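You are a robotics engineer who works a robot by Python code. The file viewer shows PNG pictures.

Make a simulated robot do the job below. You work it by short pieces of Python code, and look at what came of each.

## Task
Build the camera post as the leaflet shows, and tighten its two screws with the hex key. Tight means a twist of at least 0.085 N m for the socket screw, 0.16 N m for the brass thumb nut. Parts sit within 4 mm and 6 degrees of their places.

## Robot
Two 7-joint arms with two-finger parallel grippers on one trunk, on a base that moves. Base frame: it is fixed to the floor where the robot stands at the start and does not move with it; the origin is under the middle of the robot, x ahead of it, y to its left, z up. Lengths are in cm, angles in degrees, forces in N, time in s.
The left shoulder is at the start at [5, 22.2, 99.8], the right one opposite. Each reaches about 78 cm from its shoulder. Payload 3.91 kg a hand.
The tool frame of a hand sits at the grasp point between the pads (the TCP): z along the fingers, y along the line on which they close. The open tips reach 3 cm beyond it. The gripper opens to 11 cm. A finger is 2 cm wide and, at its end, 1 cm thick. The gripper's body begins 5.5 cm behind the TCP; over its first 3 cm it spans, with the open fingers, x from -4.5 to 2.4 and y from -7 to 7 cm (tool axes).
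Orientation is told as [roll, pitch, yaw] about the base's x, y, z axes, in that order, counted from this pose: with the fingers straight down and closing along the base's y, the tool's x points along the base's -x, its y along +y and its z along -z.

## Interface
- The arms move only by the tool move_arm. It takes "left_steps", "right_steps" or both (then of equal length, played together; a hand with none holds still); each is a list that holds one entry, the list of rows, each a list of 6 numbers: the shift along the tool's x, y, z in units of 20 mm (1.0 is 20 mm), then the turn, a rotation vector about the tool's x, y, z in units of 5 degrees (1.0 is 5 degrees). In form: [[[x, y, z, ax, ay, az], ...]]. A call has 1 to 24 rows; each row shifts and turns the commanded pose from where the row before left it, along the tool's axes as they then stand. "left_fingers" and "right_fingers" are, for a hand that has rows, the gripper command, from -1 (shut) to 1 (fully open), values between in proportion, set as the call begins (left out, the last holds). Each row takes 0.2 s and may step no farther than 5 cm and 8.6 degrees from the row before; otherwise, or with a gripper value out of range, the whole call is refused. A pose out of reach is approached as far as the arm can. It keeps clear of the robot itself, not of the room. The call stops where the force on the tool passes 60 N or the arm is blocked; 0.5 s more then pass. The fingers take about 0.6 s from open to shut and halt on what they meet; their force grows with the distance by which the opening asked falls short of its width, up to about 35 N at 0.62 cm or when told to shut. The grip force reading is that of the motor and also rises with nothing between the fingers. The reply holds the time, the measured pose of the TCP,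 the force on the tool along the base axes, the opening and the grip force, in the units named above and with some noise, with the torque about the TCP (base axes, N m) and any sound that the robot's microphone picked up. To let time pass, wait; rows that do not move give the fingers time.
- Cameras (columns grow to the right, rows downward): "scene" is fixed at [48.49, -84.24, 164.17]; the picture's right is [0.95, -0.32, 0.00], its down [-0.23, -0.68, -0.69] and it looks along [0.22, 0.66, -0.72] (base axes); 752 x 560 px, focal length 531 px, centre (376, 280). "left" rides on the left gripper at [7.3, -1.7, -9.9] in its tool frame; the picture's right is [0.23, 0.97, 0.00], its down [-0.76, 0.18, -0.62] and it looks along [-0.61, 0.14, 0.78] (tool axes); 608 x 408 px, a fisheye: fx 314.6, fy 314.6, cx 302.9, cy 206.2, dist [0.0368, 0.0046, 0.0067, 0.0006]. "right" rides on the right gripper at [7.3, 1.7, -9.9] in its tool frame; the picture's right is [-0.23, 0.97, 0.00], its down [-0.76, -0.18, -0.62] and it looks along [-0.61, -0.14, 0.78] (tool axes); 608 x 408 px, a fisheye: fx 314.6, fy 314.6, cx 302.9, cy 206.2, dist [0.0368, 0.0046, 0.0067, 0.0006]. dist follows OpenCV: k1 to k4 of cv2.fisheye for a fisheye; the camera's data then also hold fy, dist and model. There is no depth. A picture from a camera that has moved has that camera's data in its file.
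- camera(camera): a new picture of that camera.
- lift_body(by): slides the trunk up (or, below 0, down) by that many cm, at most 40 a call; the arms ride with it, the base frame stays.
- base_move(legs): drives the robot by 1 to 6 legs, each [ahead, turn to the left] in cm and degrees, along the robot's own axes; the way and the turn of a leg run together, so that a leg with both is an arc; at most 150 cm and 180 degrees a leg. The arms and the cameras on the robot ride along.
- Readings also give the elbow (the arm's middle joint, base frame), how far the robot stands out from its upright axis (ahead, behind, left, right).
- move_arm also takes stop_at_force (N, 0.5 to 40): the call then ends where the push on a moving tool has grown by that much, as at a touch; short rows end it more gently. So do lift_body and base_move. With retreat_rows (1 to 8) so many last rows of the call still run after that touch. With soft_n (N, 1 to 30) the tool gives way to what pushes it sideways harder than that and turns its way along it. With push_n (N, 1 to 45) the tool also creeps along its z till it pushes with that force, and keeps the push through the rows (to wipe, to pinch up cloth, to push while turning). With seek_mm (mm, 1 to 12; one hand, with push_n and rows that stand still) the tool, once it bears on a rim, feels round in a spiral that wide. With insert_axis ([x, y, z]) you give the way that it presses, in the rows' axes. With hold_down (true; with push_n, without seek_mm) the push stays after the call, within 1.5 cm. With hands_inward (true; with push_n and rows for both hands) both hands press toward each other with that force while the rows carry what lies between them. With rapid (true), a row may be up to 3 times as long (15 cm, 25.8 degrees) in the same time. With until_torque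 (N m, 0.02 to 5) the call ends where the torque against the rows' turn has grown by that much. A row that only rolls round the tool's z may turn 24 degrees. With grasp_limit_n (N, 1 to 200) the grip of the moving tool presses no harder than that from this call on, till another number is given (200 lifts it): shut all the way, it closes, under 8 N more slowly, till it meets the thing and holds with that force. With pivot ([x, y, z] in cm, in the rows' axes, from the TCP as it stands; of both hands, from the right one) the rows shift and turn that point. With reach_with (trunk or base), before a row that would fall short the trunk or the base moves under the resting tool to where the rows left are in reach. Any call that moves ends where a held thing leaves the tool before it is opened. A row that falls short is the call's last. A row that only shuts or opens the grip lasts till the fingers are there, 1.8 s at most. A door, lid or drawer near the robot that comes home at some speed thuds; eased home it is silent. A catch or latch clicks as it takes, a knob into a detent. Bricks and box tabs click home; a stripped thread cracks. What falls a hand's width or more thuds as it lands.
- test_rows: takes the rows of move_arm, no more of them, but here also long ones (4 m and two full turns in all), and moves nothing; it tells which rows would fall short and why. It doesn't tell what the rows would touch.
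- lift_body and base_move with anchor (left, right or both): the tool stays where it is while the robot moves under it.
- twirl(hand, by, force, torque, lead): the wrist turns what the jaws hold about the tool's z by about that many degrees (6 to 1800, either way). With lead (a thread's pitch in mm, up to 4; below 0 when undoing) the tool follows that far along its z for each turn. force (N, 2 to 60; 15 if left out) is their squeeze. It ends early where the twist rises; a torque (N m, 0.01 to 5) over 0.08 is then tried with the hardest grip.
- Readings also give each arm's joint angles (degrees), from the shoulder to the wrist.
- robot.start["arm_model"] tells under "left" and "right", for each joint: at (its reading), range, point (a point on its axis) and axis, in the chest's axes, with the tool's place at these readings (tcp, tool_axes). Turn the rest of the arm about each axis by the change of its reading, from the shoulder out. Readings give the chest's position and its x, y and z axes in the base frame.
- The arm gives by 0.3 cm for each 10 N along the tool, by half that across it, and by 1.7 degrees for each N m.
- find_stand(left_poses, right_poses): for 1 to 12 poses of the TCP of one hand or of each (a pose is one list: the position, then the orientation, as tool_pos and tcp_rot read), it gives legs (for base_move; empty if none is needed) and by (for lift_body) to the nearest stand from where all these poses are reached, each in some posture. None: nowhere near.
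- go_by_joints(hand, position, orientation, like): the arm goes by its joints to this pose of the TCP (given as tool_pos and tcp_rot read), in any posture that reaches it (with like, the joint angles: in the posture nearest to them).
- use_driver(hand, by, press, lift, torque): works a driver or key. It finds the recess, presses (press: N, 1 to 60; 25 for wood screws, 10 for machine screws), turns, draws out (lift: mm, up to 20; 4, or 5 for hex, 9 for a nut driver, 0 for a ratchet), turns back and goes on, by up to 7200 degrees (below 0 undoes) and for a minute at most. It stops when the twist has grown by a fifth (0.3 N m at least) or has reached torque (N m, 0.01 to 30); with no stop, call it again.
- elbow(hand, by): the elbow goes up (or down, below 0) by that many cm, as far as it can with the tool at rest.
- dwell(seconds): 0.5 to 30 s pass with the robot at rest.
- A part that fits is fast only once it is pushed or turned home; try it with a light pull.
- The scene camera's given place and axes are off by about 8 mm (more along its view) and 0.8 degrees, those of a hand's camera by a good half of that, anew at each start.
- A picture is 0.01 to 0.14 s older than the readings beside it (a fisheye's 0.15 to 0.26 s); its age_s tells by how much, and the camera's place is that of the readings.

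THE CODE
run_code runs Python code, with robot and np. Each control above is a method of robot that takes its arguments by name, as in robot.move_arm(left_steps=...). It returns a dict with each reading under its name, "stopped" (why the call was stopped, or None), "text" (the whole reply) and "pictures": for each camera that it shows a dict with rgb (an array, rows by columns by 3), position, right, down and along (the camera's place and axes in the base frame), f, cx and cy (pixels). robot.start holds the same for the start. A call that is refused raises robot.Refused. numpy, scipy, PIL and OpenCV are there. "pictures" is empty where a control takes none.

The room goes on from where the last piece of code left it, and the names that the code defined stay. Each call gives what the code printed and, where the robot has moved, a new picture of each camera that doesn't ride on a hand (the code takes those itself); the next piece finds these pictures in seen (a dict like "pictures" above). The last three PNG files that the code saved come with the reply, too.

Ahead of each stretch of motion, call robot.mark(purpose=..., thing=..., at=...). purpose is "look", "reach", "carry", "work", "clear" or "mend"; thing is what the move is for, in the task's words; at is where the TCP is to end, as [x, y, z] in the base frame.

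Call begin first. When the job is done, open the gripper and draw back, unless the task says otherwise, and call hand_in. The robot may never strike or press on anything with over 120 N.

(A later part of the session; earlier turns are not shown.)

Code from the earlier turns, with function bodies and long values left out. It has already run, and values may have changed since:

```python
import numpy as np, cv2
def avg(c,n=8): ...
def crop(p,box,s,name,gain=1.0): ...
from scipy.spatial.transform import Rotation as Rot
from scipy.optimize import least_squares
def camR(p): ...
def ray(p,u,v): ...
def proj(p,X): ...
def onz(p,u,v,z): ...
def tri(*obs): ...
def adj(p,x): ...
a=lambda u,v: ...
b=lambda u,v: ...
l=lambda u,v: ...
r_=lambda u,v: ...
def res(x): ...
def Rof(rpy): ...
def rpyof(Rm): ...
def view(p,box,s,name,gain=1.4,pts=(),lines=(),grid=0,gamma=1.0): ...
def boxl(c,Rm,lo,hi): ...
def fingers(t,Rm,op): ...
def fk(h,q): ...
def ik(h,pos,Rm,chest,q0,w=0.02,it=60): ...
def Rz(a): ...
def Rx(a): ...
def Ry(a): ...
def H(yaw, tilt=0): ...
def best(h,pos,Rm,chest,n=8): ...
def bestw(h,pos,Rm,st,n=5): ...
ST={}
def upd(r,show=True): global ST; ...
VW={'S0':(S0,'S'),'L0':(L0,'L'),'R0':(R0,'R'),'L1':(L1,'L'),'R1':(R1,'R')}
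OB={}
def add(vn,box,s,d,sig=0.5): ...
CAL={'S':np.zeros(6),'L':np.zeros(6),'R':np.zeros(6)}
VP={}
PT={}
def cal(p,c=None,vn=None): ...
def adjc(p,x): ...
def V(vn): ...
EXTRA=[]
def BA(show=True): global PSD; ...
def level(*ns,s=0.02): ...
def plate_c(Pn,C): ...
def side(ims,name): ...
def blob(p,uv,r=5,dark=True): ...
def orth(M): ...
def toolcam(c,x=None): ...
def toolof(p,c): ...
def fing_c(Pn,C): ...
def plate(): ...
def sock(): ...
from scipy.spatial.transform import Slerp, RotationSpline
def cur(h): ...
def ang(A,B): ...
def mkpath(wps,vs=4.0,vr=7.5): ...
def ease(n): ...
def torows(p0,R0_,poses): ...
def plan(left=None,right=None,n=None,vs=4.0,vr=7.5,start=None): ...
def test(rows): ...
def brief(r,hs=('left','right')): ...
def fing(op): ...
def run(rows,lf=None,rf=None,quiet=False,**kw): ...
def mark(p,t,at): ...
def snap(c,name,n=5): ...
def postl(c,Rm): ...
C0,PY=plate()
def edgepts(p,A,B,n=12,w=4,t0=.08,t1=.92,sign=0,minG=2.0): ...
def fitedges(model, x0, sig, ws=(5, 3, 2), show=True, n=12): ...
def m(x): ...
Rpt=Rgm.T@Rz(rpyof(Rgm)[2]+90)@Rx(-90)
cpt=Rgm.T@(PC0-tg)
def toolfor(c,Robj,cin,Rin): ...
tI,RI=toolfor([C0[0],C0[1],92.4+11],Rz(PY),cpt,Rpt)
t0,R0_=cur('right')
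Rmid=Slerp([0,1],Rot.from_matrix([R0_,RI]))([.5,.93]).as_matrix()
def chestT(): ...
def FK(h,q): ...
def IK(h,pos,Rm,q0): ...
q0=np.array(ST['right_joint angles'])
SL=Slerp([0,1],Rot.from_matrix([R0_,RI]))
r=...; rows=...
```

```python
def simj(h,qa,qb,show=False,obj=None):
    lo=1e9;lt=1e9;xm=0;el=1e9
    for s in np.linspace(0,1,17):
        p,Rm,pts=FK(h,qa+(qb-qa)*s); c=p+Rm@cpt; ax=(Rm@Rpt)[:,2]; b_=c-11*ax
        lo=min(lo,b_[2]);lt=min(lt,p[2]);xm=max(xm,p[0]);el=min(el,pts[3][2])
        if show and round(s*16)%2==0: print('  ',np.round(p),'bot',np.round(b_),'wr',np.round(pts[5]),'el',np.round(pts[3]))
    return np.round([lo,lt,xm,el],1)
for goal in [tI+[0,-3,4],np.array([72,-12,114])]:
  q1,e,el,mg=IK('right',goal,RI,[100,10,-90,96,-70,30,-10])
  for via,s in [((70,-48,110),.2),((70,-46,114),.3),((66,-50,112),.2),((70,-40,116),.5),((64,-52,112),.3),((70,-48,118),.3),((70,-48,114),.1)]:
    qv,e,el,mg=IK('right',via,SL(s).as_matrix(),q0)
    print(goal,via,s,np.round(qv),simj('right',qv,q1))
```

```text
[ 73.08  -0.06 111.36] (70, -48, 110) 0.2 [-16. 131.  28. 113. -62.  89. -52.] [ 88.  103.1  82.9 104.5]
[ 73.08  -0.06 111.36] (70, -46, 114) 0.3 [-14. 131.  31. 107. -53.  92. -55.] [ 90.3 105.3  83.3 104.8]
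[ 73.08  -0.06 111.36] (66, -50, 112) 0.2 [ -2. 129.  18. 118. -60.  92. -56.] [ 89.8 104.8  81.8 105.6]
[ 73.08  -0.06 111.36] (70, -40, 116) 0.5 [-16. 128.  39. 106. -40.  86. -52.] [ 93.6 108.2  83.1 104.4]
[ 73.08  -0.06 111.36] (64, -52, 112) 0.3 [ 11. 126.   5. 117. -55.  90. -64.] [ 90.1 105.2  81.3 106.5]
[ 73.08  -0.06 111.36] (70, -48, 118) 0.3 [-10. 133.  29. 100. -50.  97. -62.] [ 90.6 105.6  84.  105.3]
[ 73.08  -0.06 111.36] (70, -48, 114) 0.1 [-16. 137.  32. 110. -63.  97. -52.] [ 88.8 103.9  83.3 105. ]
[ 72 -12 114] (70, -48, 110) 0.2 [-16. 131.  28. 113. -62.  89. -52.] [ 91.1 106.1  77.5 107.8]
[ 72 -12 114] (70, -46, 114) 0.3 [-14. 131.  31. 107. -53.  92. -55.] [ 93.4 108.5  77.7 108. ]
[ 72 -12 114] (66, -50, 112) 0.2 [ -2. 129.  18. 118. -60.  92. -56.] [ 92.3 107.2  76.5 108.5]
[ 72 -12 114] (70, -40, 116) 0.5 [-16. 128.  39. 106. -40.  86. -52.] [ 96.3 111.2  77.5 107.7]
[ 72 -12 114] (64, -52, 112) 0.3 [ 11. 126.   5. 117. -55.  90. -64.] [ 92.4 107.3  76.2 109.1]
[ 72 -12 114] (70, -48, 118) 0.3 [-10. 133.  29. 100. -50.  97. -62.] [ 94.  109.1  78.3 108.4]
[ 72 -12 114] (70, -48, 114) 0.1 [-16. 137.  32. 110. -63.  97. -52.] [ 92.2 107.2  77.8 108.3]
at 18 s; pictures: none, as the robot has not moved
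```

```python
mark('carry','post',tI)
rows=plan(right=[((70,-43,115),SL(.45).as_matrix())],vs=3.6,vr=6)
r=test(rows)
run(rows)
qv=np.array(ST['right_joint angles'])
goal=np.array([72,-12,113.5]);q1,e,el,mg=IK('right',goal,RI,[100,10,-90,96,-70,30,-10]);print(q1)
cl=simj('right',qv,q1,True);print(cl)
if cl[0]>93 and cl[1]>108.6:
    r=upd(robot.go_by_joints(hand='right',position=goal.tolist(),orientation=rpyof(RI).tolist(),like=q1.tolist()),False);brief(r,['right'])
```

```text
{'right': 8} every row is in reach
t 20.0 stopped: None
  right [70.07, -43.2, 115.19] [0.2, 8.3, -92.1] F [0.0, 0.9, -3.2] T [0.07, -0.01, 0.0] op 2.99 gf 34.9 
    q [-22.6, 121.9, 47.1, 105.2, -49.4, 94.5, -50.8] elb [46.19, -61.35, 127.84]
  > right joints allow a turn about the tool's z of: [240.0, -130.0]
[ 93.86  39.07 -72.68 114.4  -67.37  49.59 -12.71]
   [ 70. -43. 115.] bot [ 70. -53. 104.] wr [ 70. -46. 134.] el [ 46. -61. 128.]
   [ 70. -48. 115.] bot [ 69. -56. 102.] wr [ 67. -53. 133.] el [ 42. -64. 124.]
   [ 71. -50. 113.] bot [ 69. -55.  98.] wr [ 66. -58. 129.] el [ 39. -66. 119.]
   [ 73. -49. 111.] bot [ 72. -51.  96.] wr [ 66. -60. 125.] el [ 40. -66. 114.]
   [ 75. -44. 110.] bot [ 75. -43.  95.] wr [ 68. -58. 121.] el [ 43. -66. 110.]
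   [ 77. -37. 110.] bot [ 77. -34.  96.] wr [ 71. -53. 120.] el [ 48. -64. 107.]
   [ 78. -29. 112.] bot [ 77. -25.  97.] wr [ 73. -45. 120.] el [ 54. -62. 107.]
   [ 76. -20. 114.] bot [ 75. -16.  99.] wr [ 73. -37. 122.] el [ 59. -59. 110.]
   [ 72. -12. 113.] bot [ 72. -10.  99.] wr [ 71. -28. 124.] el [ 63. -54. 115.]
[ 94.7 109.8  77.6 106.8]
Traceback (most recent call last):
  File "code34", line 10, in <module>
    r=upd(robot.go_by_joints(hand='right',position=goal.tolist(),orientation=rpyof(RI).tolist(),like=q1.tolist()),False);brief(r,['right'])
          ~~~~~~~~~~~~~~~~~~^^^^^^^^^^^^^^^^^^^^^^^^^^^^^^^^^^^^^^^^^^^^^^^^^^^^^^^^^^^^^^^^^^^^^^^^^^^^^^^^^^^^^
Refused: it found no way there; nothing moved
at 20 s; pictures: scene
```

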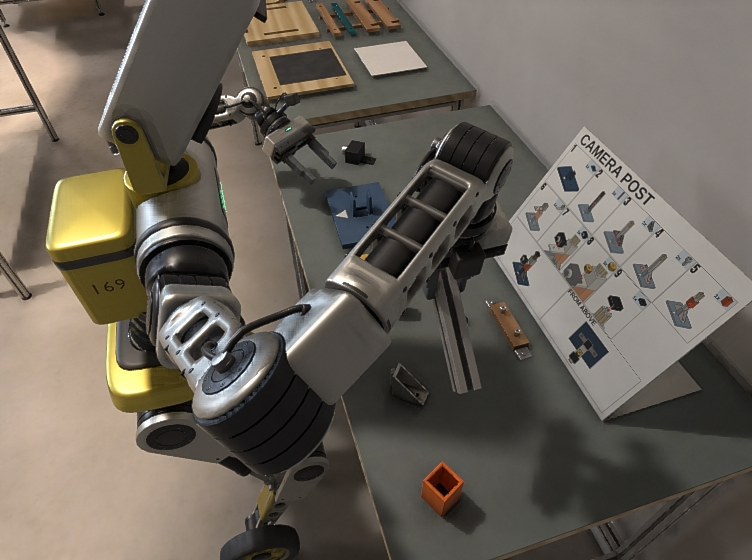

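```python
done=False
for goal,Rt in [([72,-12,113.5],RI),([72,-12,116],RI),([73,-2,114],RI),([72,-22,113.5],SL(.85).as_matrix()),([71,-30,114],SL(.7).as_matrix())]:
    for seed in [[110,30,-100,110,-50,40,-30],[130,20,-110,110,-30,30,-50],[70,40,-50,110,-80,60,-10],None]:
        q1,e,el,mg=IK('right',goal,Rt,seed or [100,10,-90,96,-70,30,-10])
        if seed is not None:
            c,Q=chestT(); q1=ik('right',Q.T@(np.array(goal)-c),Q.T@Rt,np.zeros(3),seed,it=8)[0]
        cl=simj('right',qv,q1)
        if cl[0]<93.5: print('skip',goal,np.round(q1),cl); continue
        try:
            r=upd(robot.go_by_joints(hand='right',position=list(map(float,goal)),orientation=rpyof(Rt).tolist(),like=q1.tolist()),False);brief(r,['right']);done=True;print(goal,q1);break
        except robot.Refused as ex: print(goal,np.round(q1),cl,ex)
    if done:break
```

```text
[72, -12, 113.5] [114.  41. -97. 114. -48.  36. -25.] [ 96.8 111.8  76.8 109.1] it found no way there; nothing moved
[72, -12, 113.5] [ 129.   37. -114.  114.  -25.   29.  -44.] [ 98.4 113.4  75.2 109.7] it found no way there; nothing moved
skip [72, -12, 113.5] [ 77.  32. -52. 114. -80.  65.  -7.] [ 92.5 107.5  77.6 103.1]
[72, -12, 113.5] [ 94.  39. -73. 114. -67.  50. -13.] [ 94.7 109.8  77.6 106.8] it found no way there; nothing moved
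[72, -12, 116] [116.  40. -94. 112. -46.  39. -25.] [ 97.9 112.9  76.7 109.3] it found no way there; nothing moved
[72, -12, 116] [ 131.   37. -112.  112.  -23.   32.  -43.] [ 99.1 114.2  75.1 110. ] it found no way there; nothing moved
[72, -12, 116] [ 81.  31. -51. 112. -78.  67.  -6.] [ 94.  109.   77.8 103.6] it found no way there; nothing moved
[72, -12, 116] [ 97.  38. -71. 112. -65.  52. -12.] [ 96.1 111.1  77.6 107.1] it found no way there; nothing moved
[73, -2, 114] [116.  21. -98. 103. -51.  29. -18.] [ 96.8 111.7  81.  106.4] it found no way there; nothing moved
[73, -2, 114] [ 128.   18. -112.  103.  -23.   22.  -39.] [ 98.9 113.8  78.8 107.2] it found no way there; nothing moved
skip [73, -2, 114] [ 83.  15. -60. 103. -89.  61.  -2.] [ 90.8 105.6  82.2 100.9]
[73, -2, 114] [ 98.  20. -77. 103. -75.  45.  -4.] [ 93.8 108.6  82.3 104.1] it found no way there; nothing moved
[72, -22, 113.5] [120.  52. -98. 113. -45.  58. -31.] [ 96.9 111.9  73.7 111.1] it found no way there; nothing moved
[72, -22, 113.5] [ 140.   47. -122.  113.  -28.   50.  -45.] [ 97.7 112.7  72.8 111.6] it found no way there; nothing moved
[72, -22, 113.5] [ 81.  44. -49. 113. -69.  82. -15.] [ 94.6 109.7  74.1 106.1] it found no way there; nothing moved
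[72, -22, 113.5] [101.  51. -74. 113. -57.  68. -22.] [ 96.  111.1  74.1 109.6] it found no way there; nothing moved
[71, -30, 114] [ 128.   58. -101.  111.  -47.   77.  -34.] [ 96.8 111.9  71.5 112.3] it found no way there; nothing moved
[71, -30, 114] [ 149.   52. -128.  111.  -34.   68.  -45.] [ 96.9 112.   71.1 112.5] it found no way there; nothing moved
[71, -30, 114] [ 86.  51. -48. 111. -64.  98. -19.] [ 96.1 110.8  71.5 108.3] it found no way there; nothing moved
[71, -30, 114] [111.  58. -80. 111. -54.  84. -28.] [ 96.7 111.7  71.6 111.5] it found no way there; nothing moved
at 20 s; pictures: scene
```

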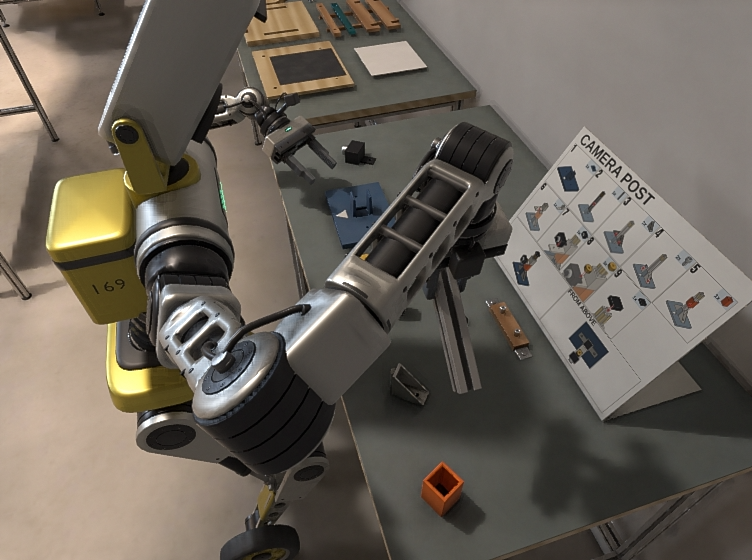

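```python
for goal,Rt in [([73,0,114],RI),([73,0,118],RI)]:
    try:
        r=upd(robot.go_by_joints(hand='right',position=list(map(float,goal)),orientation=rpyof(Rt).tolist()),False);brief(r,['right']);break
    except robot.Refused as ex: print(goal,ex)
```

```text
[73, 0, 114] it found no way there; nothing moved
[73, 0, 118] it found no way there; nothing moved
at 20 s; pictures: scene
```

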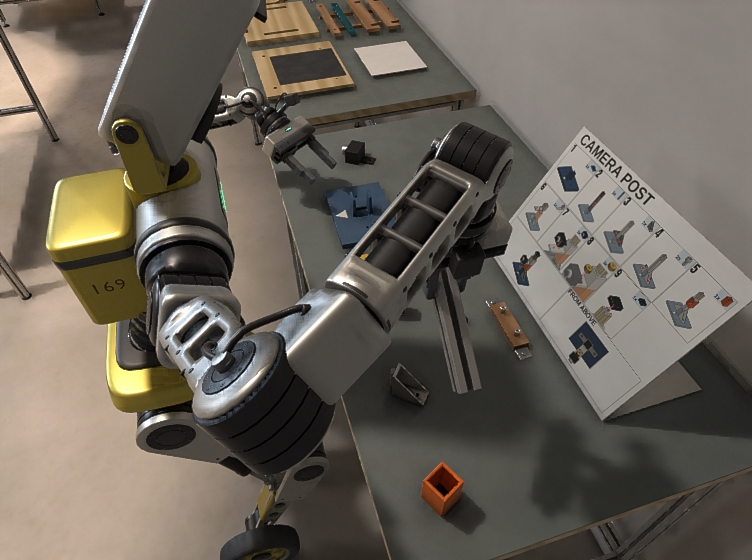

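```python
tc,Rc=cur('right');done=False
for goal in [[70,-36,115],[71,-25,115],[71,-12,115]]:
    for seed in [[110,50,-80,110,-50,90,-40],[135,50,-110,110,-40,80,-50],[90,45,-55,110,-60,100,-30]]:
        c,Q=chestT(); q1=ik('right',Q.T@(np.array(goal)-c),Q.T@Rc,np.zeros(3),seed,it=8)[0]
        cl=simj('right',qv,q1)
        if cl[0]<93.5: continue
        try:
            r=upd(robot.go_by_joints(hand='right',position=list(map(float,goal)),orientation=rpyof(Rc).tolist(),like=q1.tolist()),False);brief(r,['right']);done=True;print(goal,q1);break
        except robot.Refused as ex: print(goal,np.round(q1),cl,ex)
    if done:break
```

```text
[70, -36, 115] [120.  55. -85. 108. -59. 105. -28.] [ 96.6 111.   70.1 111.8] it found no way there; nothing moved
[70, -36, 115] [ 145.   52. -117.  108.  -49.   92.  -37.] [ 96.1 111.   70.2 112.5] it found no way there; nothing moved
[70, -36, 115] [101.  52. -60. 108. -65. 115. -22.] [ 96.6 110.7  70.1 110. ] it found no way there; nothing moved
[71, -25, 115] [121.  37. -86. 104. -58.  97. -17.] [ 95.9 110.6  72.4 109.4] it found no way there; nothing moved
[71, -25, 115] [ 142.   34. -114.  104.  -44.   82.  -28.] [ 96.6 111.6  72.2 110.5] it found no way there; nothing moved
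[71, -25, 115] [104.  33. -65. 104. -68. 110. -10.] [ 95.1 109.4  72.5 107.2] it found no way there; nothing moved
[71, -12, 115] [122.  14. -88.  90. -57.  90.  -9.] [ 95.6 110.2  76.2 106.3] it found no way there; nothing moved
[71, -12, 115] [ 140.   11. -110.   90.  -38.   77.  -21.] [ 97.3 112.   75.2 107.5] it found no way there; nothing moved
[71, -12, 115] [108.  11. -70.  90. -71. 104.  -3.] [ 93.8 108.1  76.6 104.3] it found no way there; nothing moved
at 20 s; pictures: scene
```

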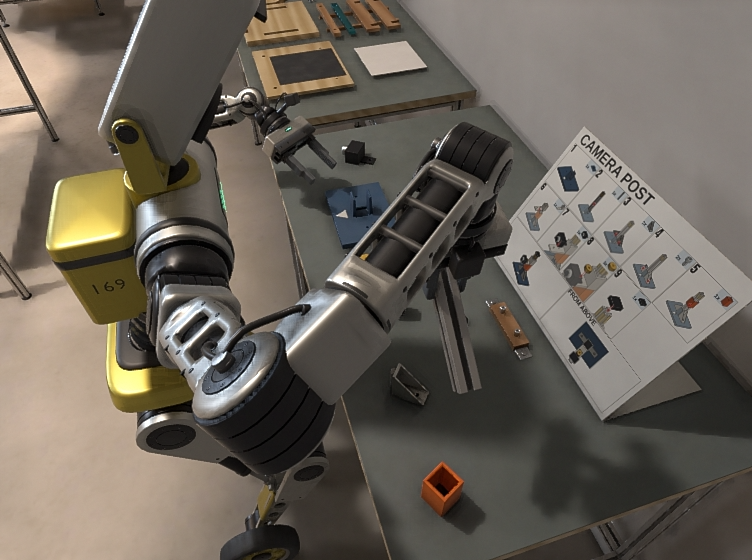

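```python
q1=np.array([129.,37,-114,114,-25,29,-44]);done=False
for s in [.55,.45,.3]:
    qm=qv+(q1-qv)*s; p,Rm,pts=FK('right',qm); cl=simj('right',qv,qm)
    try:
        r=upd(robot.go_by_joints(hand='right',position=p.tolist(),orientation=rpyof(Rm).tolist(),like=qm.tolist()),False);brief(r,['right']);print(s,qm,p);break
    except robot.Refused as ex: print(s,np.round(qm),p,cl,ex)
```

```text
t 22.5 stopped: None
  right [75.19, -35.46, 114.98] [-16.0, 73.2, -119.9] F [0.5, 0.3, -2.1] T [-0.06, 0.03, 0.02] op 2.99 gf 34.5 
    q [-13.8, 130.8, 1.7, 109.6, 31.6, 56.7, -104.5] elb [45.22, -59.13, 131.15]
0.55 [ 60.78  75.2  -41.51 110.04 -35.98  58.47 -47.06] [ 75.1  -35.46 114.89]
at 23 s; pictures: scene
```

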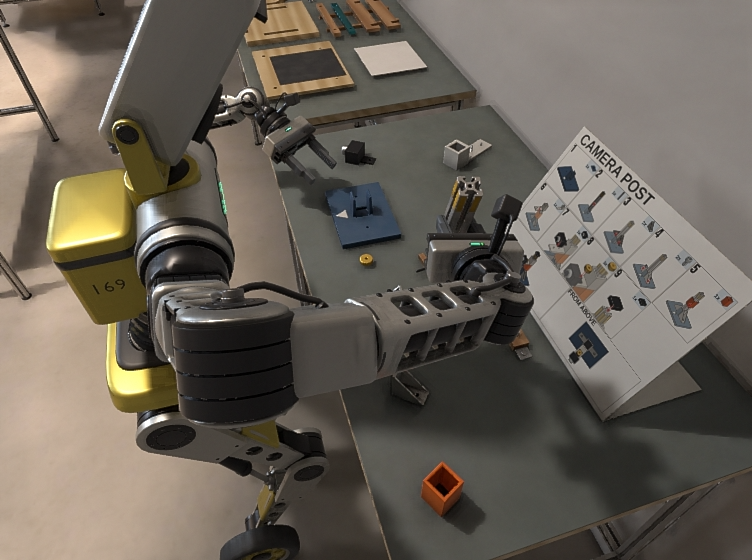

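```python
qv=np.array(ST['right_joint angles']);done=False
for goal in [[72,-12,114],[73,-2,114],[73,-22,114]]:
    for seed in [[110,30,-100,110,-50,40,-30],[130,20,-110,110,-30,30,-50],[90,30,-70,110,-70,50,-10],[70,30,-50,110,-80,60,-10],[150,20,-135,110,20,30,-90]]:
        c,Q=chestT(); q1=ik('right',Q.T@(np.array(goal)-c),Q.T@RI,np.zeros(3),seed,it=8)[0]
        cl=simj('right',qv,q1)
        try:
            if cl[0]<93.5: print('skip',goal,np.round(q1),cl);continue
            rr=robot.test_rows(right_steps=[torows(*cur('right'),[(np.array(goal,float),RI)])])
            if 'every row' in rr['text']: print('reachable as is',goal);break
            r=upd(robot.go_by_joints(hand='right',position=list(map(float,goal)),orientation=rpyof(RI).tolist(),like=q1.tolist()),False);brief(r,['right']);done=True;print(goal,q1);break
        except robot.Refused as ex: print(goal,np.round(q1),cl,ex)
    if done:break
```

```text
reachable as is [72, -12, 114]
[73, -2, 114] [116.  21. -98. 102. -51.  30. -18.] [ 99.  111.8  80.5 107.3] it found no way there; nothing moved
t 29.3 stopped: None
  right [73.04, -1.92, 114.05] [0.0, 58.1, -93.0] F [1.0, -0.1, -1.9] T [-0.05, 0.02, -0.02] op 2.99 gf 35.4 
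    q [126.7, 18.4, -110.5, 102.4, -25.1, 22.9, -37.3] elb [62.33, -44.56, 129.47]
[73, -2, 114] [ 127.84   17.85 -111.46  102.15  -22.49   22.72  -38.81]
at 29 s; pictures: scene
```

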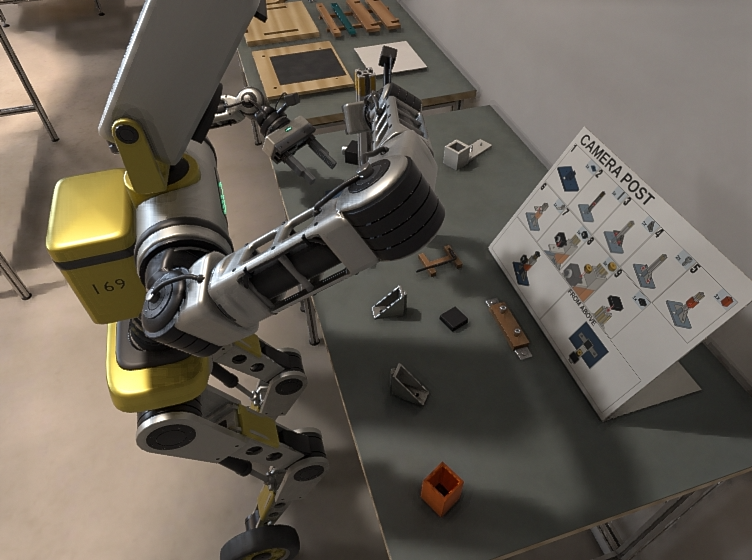

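```python
rows=plan(right=[(tI+[0,-0.8,2.6],RI),(tI,RI)],vs=2.2,vr=5)
r=test(rows)
mark('carry','post',tI); run(rows)
pL=snap('L','L5');pR=snap('R','R5')
tn,Rn=toolof(VW['R5'][0],'R');print(tn,rpyof(Rn),tI,rpyof(RI))
ln=postl(tn+Rn@cpt,Rn@Rpt)+sock()
view(pL,(120,0,470,270),4,'a.png',1.8,lines=ln,grid=10);view(pR,(150,0,450,300),4,'b.png',1.8,lines=ln,grid=10)
```

```text
{'right': 6} every row is in reach
t 31.0 stopped: None
  right [73.23, 2.81, 107.25] [-0.9, 58.0, -94.4] F [-0.1, 0.4, -3.0] T [-0.05, 0.02, -0.02] op 2.99 gf 35.5 
    q [119.8, 8.2, -114.0, 98.9, -27.9, 13.3, -37.2] elb [64.89, -39.34, 126.58]
  > right joints allow a turn about the tool's z of: [290.0, -170.0]
[ 73.29   2.84 107.07] [ -0.78  58.02 -94.26] [ 73.08   2.94 107.36] [ -0.3   58.   -93.67]
at 31 s; pictures: scene, a.png, b.png
```

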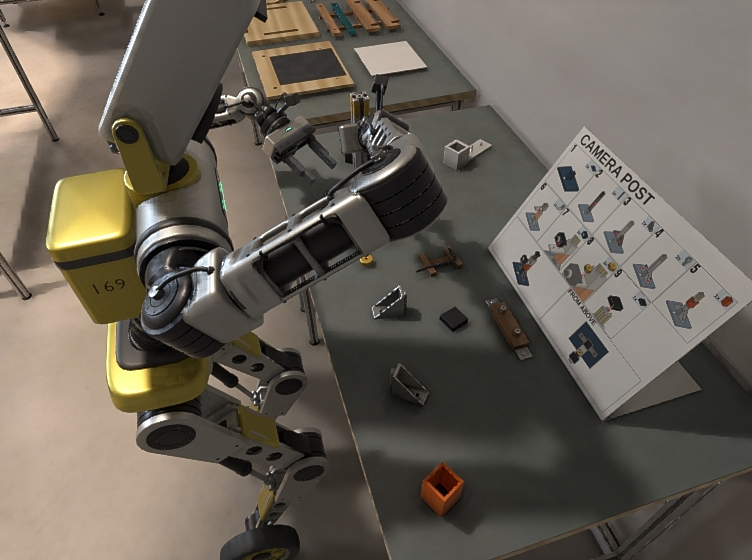

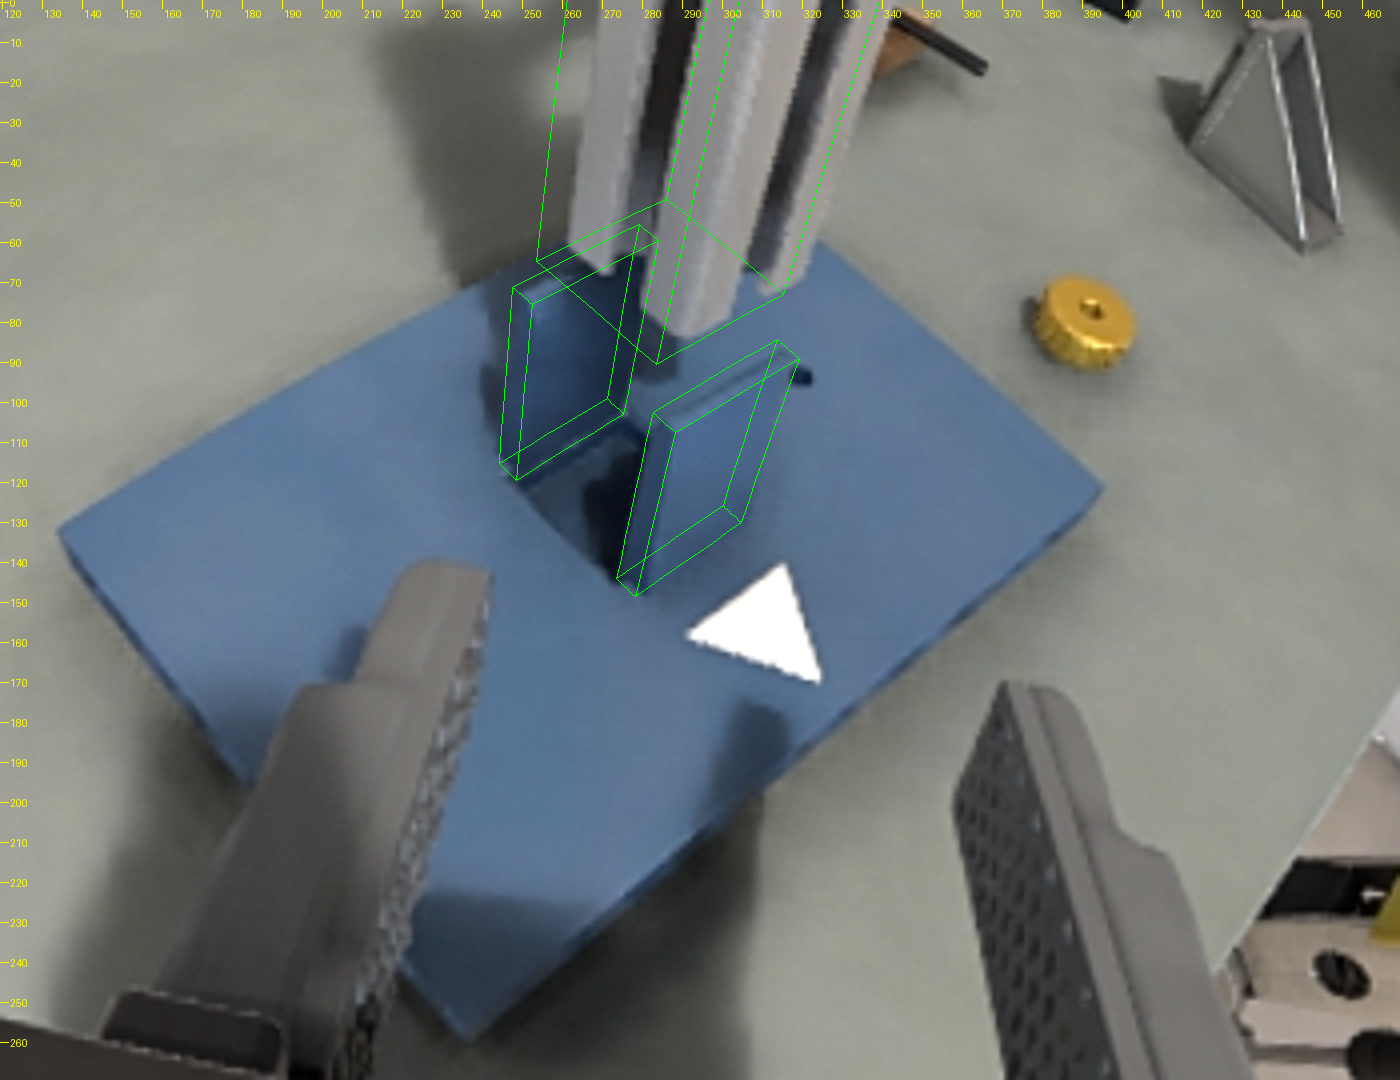

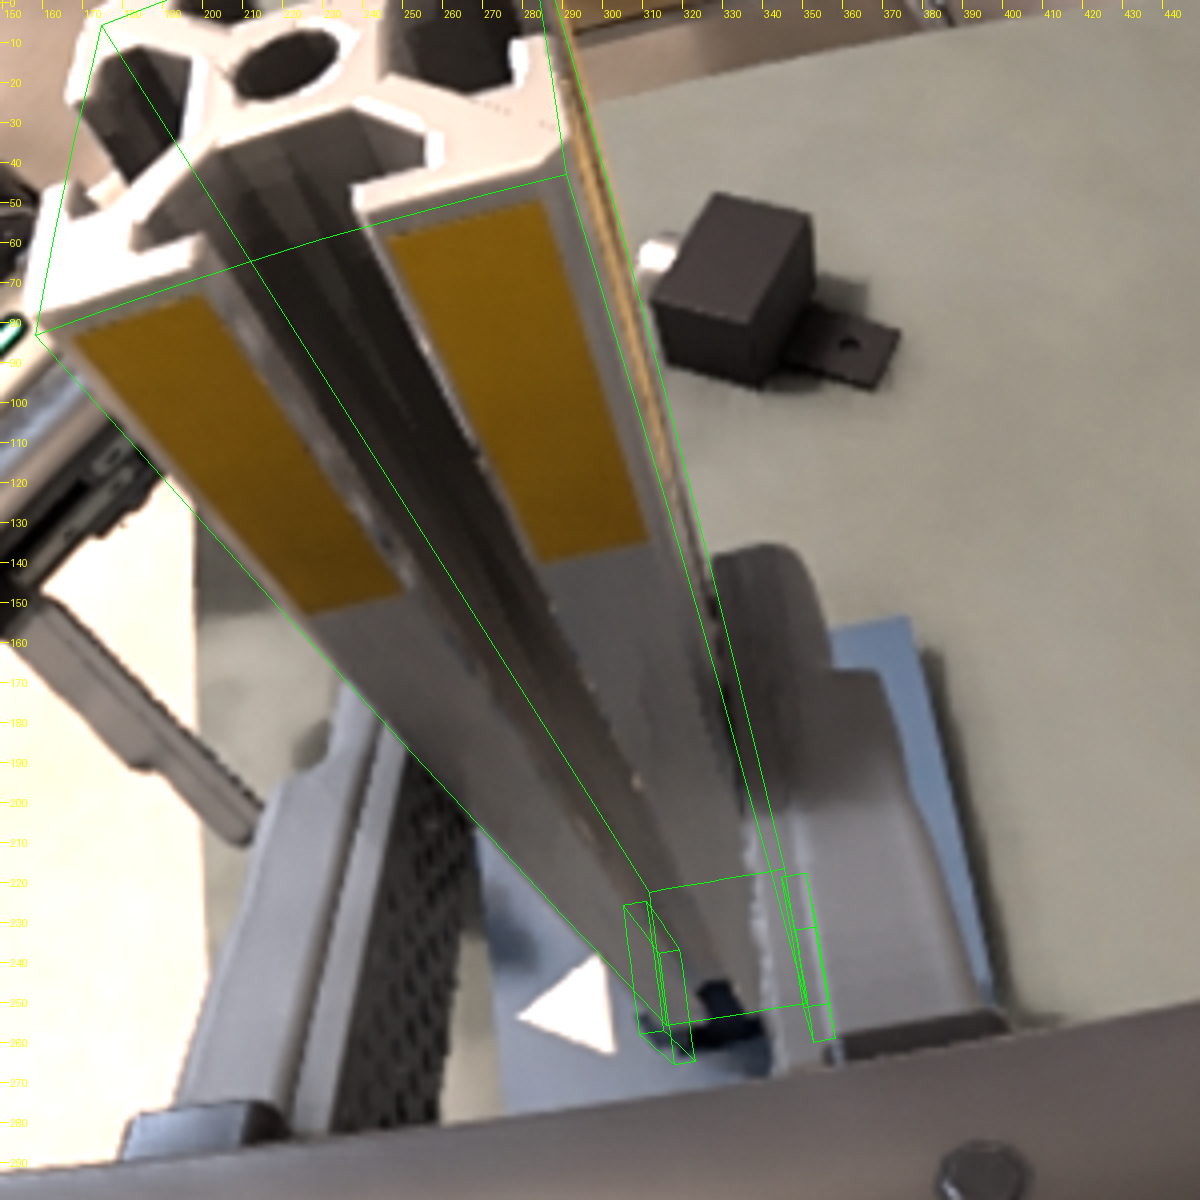

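```python
add('L5',(120,0),4,dict(nut=(1093,309),cBL=(56,530),cFR=(1105,487),cFL=(465,1030,1),tip=(823,685),triL=(683,636),triR=(784,561),key=(986,70)))
add('R5',(150,0),4,dict(tip=(513,1017),triL=(601,951),triR=(616,1054),cBL=(909,615),camh=(849,345),camT2=(651,295),camT3=(716,192),camT4=(811,214),camT1=(750,322,1),tabA=(878,385,1),tabB=(902,329,1)))
import inspect
src=inspect.getsource(BA) if False else None
BA(); C0,PY=plate();print(C0,PY,VP['R5'],VP['L5'])
pL,pR=V('L5'),V('R5')
side([view(pL,(235,0,350,160),6.5,None,1.8,grid=10),view(pR,(270,200,370,280),7,None,2.4,grid=10)],'a.png')
```

```text
cost 82.8 n 260
S [-0.61 -0.03  0.3  -1.32 -0.74  0.  ] [0.34 0.35 0.26 0.19 0.19 0.2 ]
L [ 0.07 -0.6  -0.15 -0.05 -0.33 -0.36] [0.03 0.03 0.05 0.07 0.07 0.08]
R [ 0.15 -0.24  0.2  -0.28  0.33 -0.2 ] [0.04 0.04 0.05 0.11 0.1  0.08]
S0 0.36 []
L0 0.32 []
R0 0.51 []
L1 0.45 [('camT1', [-0.6, 1.3])]
R1 0.32 []
L2 0.26 []
R2 0.47 []
S2 0.66 []
L5 0.36 []
R5 0.36 []
[73.12  5.21 86.38] -3.550029664172314 [ 0.03  0.05 -0.   -0.12  0.07 -0.01] [-0.    0.01  0.01 -0.02  0.    0.01]
at 31 s; pictures: a.png
```

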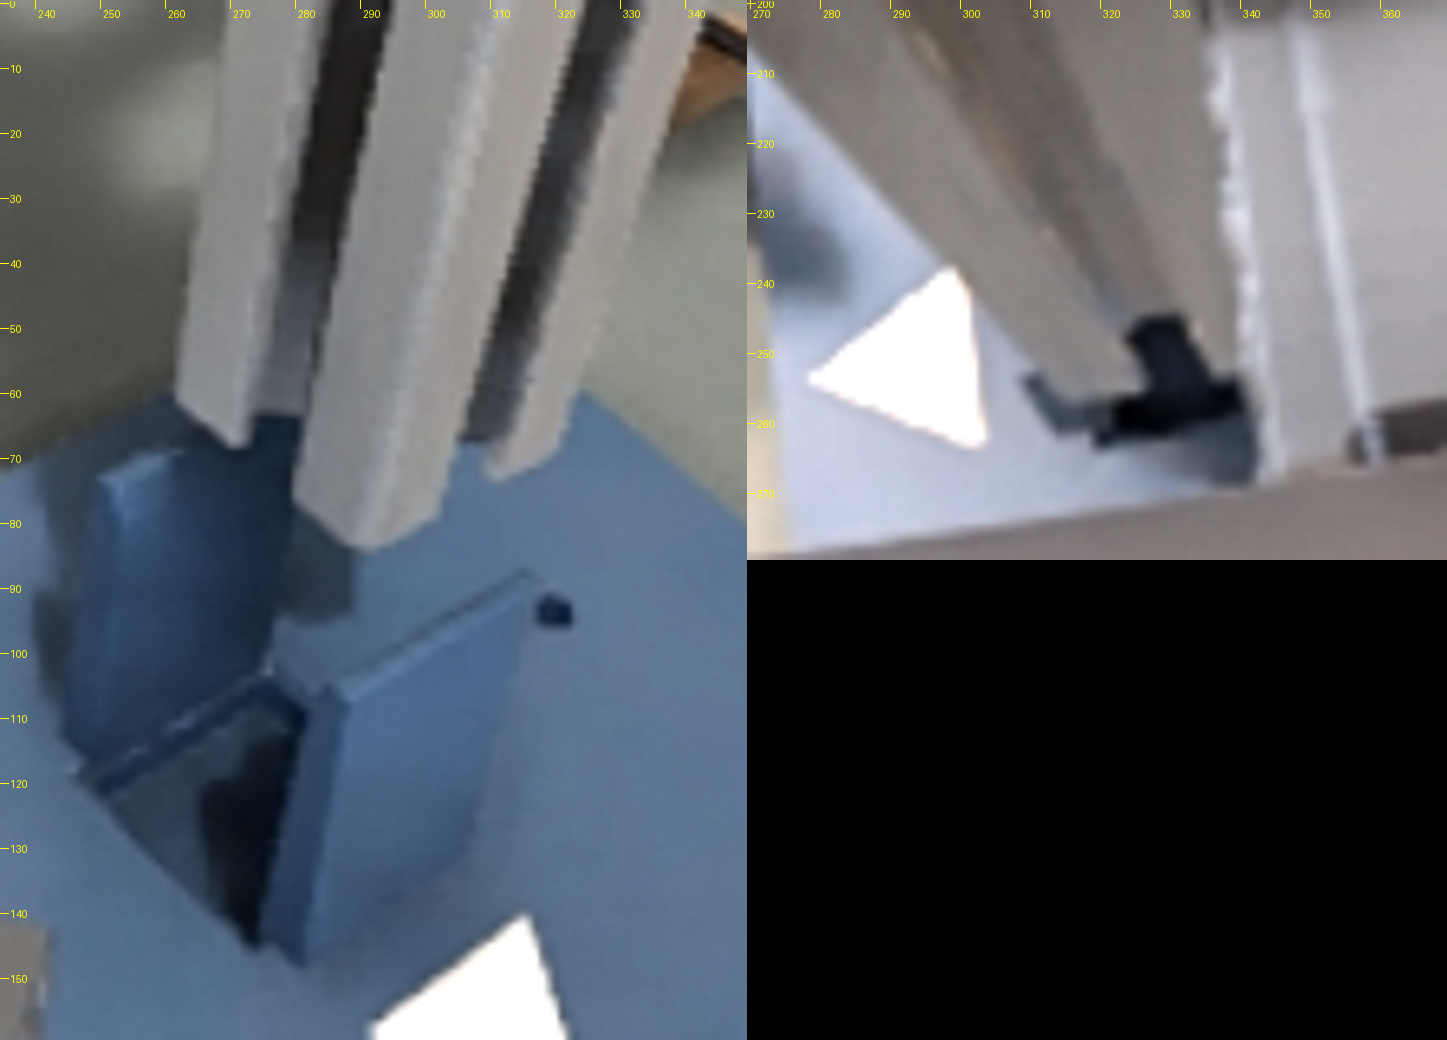

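```python
VS=np.array([.06,.06,.06,.11,.11,.11])
def BA(show=True):
    vns=[v for v in VW if any(v in OB[n] and len(OB[n])>=2 for n in OB)]; names=[n for n in OB if len(OB[n])>=2]
    for n in names:
        if n not in PT: PT[n]=tri(*[(V(v),*o[:2]) for v,o in OB[n].items()])[0]
    idx={v:([i for i,n in enumerate(names) if v in OB[n]]) for v in vns}
    uv={v:np.array([OB[names[i]][v] for i in idx[v]]).reshape(-1,3) for v in vns}
    nv=len(vns); vs=np.array([VS*(0.01 if VW[v][1]=='S' else 1) for v in vns])
    def un(x): return {c:x[6*i:6*i+6] for i,c in enumerate('SLR')},x[18:18+6*nv].reshape(-1,6),x[18+6*nv:].reshape(-1,3)
    def res(x,det=False):
        C,D,X=un(x);r=[];dd={}
        for k,v in enumerate(vns):
            e=proj(adjc(VW[v][0],C[VW[v][1]]+D[k]),X[idx[v]])-uv[v][:,:2]
            dd[v]=e; r.append((e/uv[v][:,2:]).ravel())
        if det: return dd
        r+=[C['S']/0.8,C['L']/[.4,.4,.4,.5,.5,.5],C['R']/[.4,.4,.4,.5,.5,.5],(D/vs).ravel()]
        Pn=dict(zip(names,X))
        for f in EXTRA: r.append(np.atleast_1d(f(Pn,C)))
        return np.concatenate(r)
    x0=np.r_[CAL['S'],CAL['L'],CAL['R'],np.concatenate([VP.get(v,np.zeros(6))*(VW[v][1]!='S') for v in vns]),np.concatenate([PT[n] for n in names])]
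    s=least_squares(res,x0,loss='soft_l1',f_scale=2.0,max_nfev=20,x_scale='jac')
    C,D,X=un(s.x)
    for c in C: CAL[c]=C[c].copy()
    for v,d in zip(vns,D): VP[v]=d.copy()
    for n,x in zip(names,X): PT[n]=x.copy()
    cov=np.linalg.inv(s.jac.T@s.jac); sd=np.sqrt(np.diag(cov))
    global PSD; PSD=dict(zip(names,sd[18+6*nv:].reshape(-1,3)))
    if show:
        print('cost',round(s.cost,1),'n',len(s.fun)-len(s.x))
        for i,c in enumerate('SLR'): print(c,CAL[c],sd[6*i:6*i+6])
        for v,e in res(s.x,True).items():
            bad=[(names[i],np.round(ee,1).tolist()) for i,ee,sg in zip(idx[v],e,uv[v][:,2]) if np.linalg.norm(ee)>2.5*sg]
            if bad or show==2: print(v,round(float(np.sqrt((e**2).mean())),2),VP[v],bad)
BA(2); C0,PY=plate();print(C0,PY,PT['slAb'],PT['camB1'])
def px(box,s,u,v): return np.array([box[0]+u/s-.5,box[1]+v/s-.5])
def fitpts(ob,c0,R0_,sig=(2,2,2,5,5,5),show=True):
    # ob: (pic,local point,uv[,sigma]); returns centre and rotation
    def un(x): return np.array(c0)+x[:3],Rot.from_rotvec(x[3:],degrees=True).as_matrix()@R0_
    def res(x):
        c,Rm=un(x)
        return np.r_[np.concatenate([(proj(o[0],c+Rm@np.array(o[1],float))-o[2])/(o[3] if len(o)>3 else .6) for o in ob]),x/np.array(sig)]
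    s=least_squares(res,np.zeros(6),loss='soft_l1',f_scale=2)
    if show: print('d',s.x,'sd',np.sqrt(np.diag(np.linalg.inv(s.jac.T@s.jac))),'\n res',np.round(s.fun[:-6],1).reshape(-1,2).tolist())
    return un(s.x)
pL,pR=V('L5'),V('R5')
fl=lambda u,v:px((235,0),6.5,u,v); fr=lambda u,v:px((270,200),7,u-747,v); fr2=lambda u,v:px((150,0),4,u,v)
ob=[(pL,(.41,1.5,0),fl(247,445)),(pL,(-.41,1.5,0),fl(295,503)),(pL,(-1.5,.41,0),fl(440,513)),(pL,(-1.5,-.41,0),fl(495,482)),(pL,(1.35,1.5,0),fl(175,397)),(pL,(-1.5,-1.35,0),fl(560,450)),(pL,(-1.45,1.45,0),fl(367,552)),
    (pR,(-.41,-1.5,0),fr(1145,395)),(pR,(.41,-1.5,0),fr(1208,385)),(pR,(-1.35,-1.5,0),fr(1065,405)),(pR,(0,0,22),fr2(287,64),1.5),(pR,(-.41,-1.5,21.95),fr2(203,270),2),(pR,(.41,-1.5,21.95),fr2(365,213),2)]
cb,Rb=fitpts(ob,[C0[0],C0[1],92.4],Rz(PY))
tn,Rn=toolof(adjc(VW['R5'][0],VP['R5']),'R');print('pred',tn+Rn@cpt-11*(Rn@Rpt)[:,2]-[C0[0],C0[1],92.4],Rot.from_matrix(Rn@Rpt@Rz(-PY)).as_rotvec(degrees=True))
ln=postl(cb+11*Rb[:,2],Rb)+sock()
side([view(pL,(235,0,350,160),6,None,1.8,lines=ln),view(pR,(150,0,370,280),3.5,None,1.8,lines=ln)],'a.png')
```

```text
cost 68.4 n 260
S [-0.64 -0.05  0.35 -1.37 -0.77 -0.01] [0.34 0.36 0.28 0.18 0.19 0.2 ]
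L [ 0.07 -0.6  -0.08 -0.01 -0.34 -0.35] [0.04 0.04 0.06 0.11 0.1  0.11]
R [ 0.17 -0.24  0.27 -0.21  0.29 -0.22] [0.04 0.04 0.05 0.14 0.13 0.1 ]
S0 0.36 [-0.  0.  0. -0. -0.  0.] []
L0 0.3 [ 0.01 -0.01 -0.01  0.03  0.02  0.04] []
R0 0.38 [-0.04 -0.01  0.01  0.06 -0.17  0.04] []
L1 0.42 [-0.    0.04 -0.01 -0.02 -0.06 -0.13] [('camT1', [-0.6, 1.4])]
R1 0.27 [ 0.02  0.06 -0.02 -0.07  0.11  0.  ] []
L2 0.25 [ 0.02  0.01 -0.05 -0.03  0.04  0.03] []
R2 0.5 [-0.06 -0.09 -0.07  0.12 -0.09  0.01] []
S2 0.84 [ 0. -0. -0.  0.  0. -0.] []
L5 0.35 [-0.    0.02  0.02 -0.02  0.02  0.02] []
R5 0.3 [ 0.05  0.11 -0.02 -0.18  0.11 -0.02] []
[73.13  5.17 86.32] -3.5533498380084154 [ 62.6  -57.68  84.89] [78.15 24.29 84.89]
d [ 0.08 -0.6  -0.   -0.03  0.89  0.4 ] sd [0.02 0.03 0.03 0.17 0.09 0.6 ] 
 res [[-2.6, 1.2], [-0.9, -2.2], [0.9, 0.0], [0.9, 0.1], [0.3, 0.9], [-0.3, -0.2], [-0.1, -0.0], [-0.7, 0.2], [0.4, -0.1], [-0.1, 0.9], [-0.0, -1.0], [0.2, -0.1], [-0.3, 1.1]]
pred [ 0.28 -0.36 -0.35] [-0.16  0.18 -0.28]
at 31 s; pictures: a.png
```

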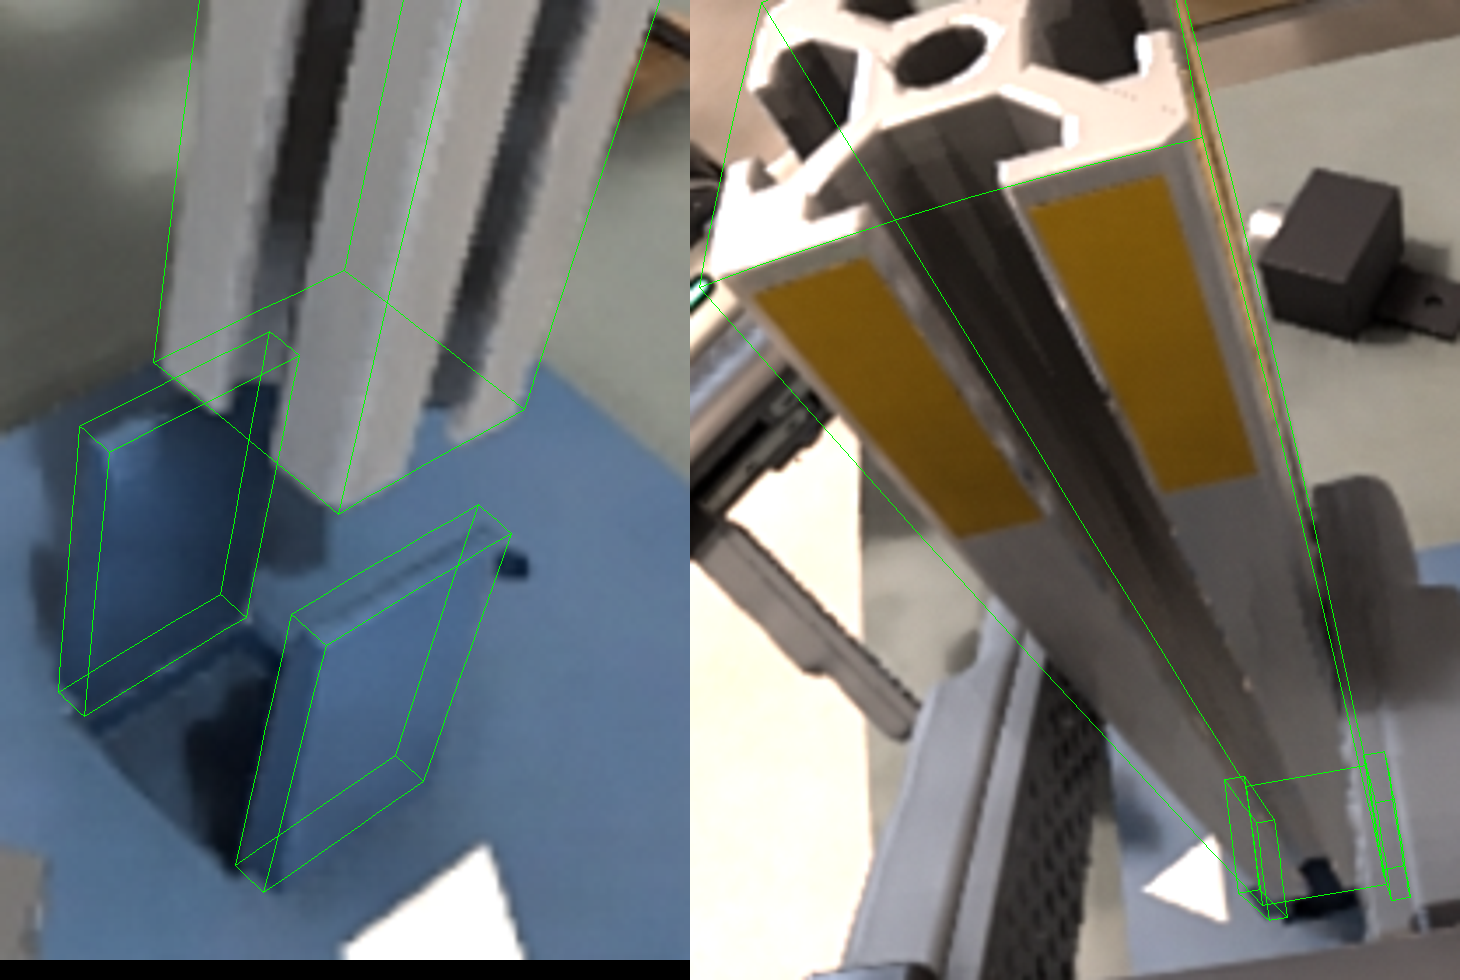

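```python
def rel(h,d=(0,0,0),rv=(0,0,0),about=None,base=None):
    t,Rm=base or cur(h); Q=Rot.from_rotvec(rv,degrees=True).as_matrix()
    a_=t if about is None else np.array(about,float)
    return a_+Q@(t-a_)+np.array(d,float),Q@Rm
w1=rel('right',(-.08,.6,-.5),(0,-.55,-.1),cb); w2=(w1[0]+[0,0,-4.9],w1[1])
t0,R0_=cur('right')
ps=[rel('right',(-.05,.4,-.15),(0,-.35,-.05),cb),w1]+[(w1[0]+[0,0,-4.9*k/10],w1[1]) for k in range(1,11)]
mark('carry','post',w2[0]+[0,0,-1.4])
r=run({'right':torows(t0,R0_,ps)},stop_at_force=8)
pL=snap('L','L6');pR=snap('R','R6')
print(w2[0],rpyof(w2[1]))
ln=postl([C0[0],C0[1],87+11],Rz(PY))+sock()
side([view(pL,(225,20,345,180),6,None,1.8,grid=10),view(pL,(225,20,345,180),6,None,1.8,lines=ln)],'a.png')
view(pR,(230,180,400,290),6,'b.png',2.2,grid=10)
```

```text
t 33.9 stopped: None
  right [72.8, 3.44, 101.94] [0.8, 58.0, -93.3] F [3.3, -0.9, 1.9] T [-0.03, -0.13, 0.11] op 2.99 gf 35.0 
    q [115.0, 5.4, -117.9, 99.9, -30.8, 6.1, -38.8] elb [65.93, -38.07, 124.73]
  > right joints allow a turn about the tool's z of: [300.0, -170.0]
[ 73.     3.41 101.85] [  0.14  58.04 -93.62]
at 34 s; pictures: scene, a.png, b.png
```

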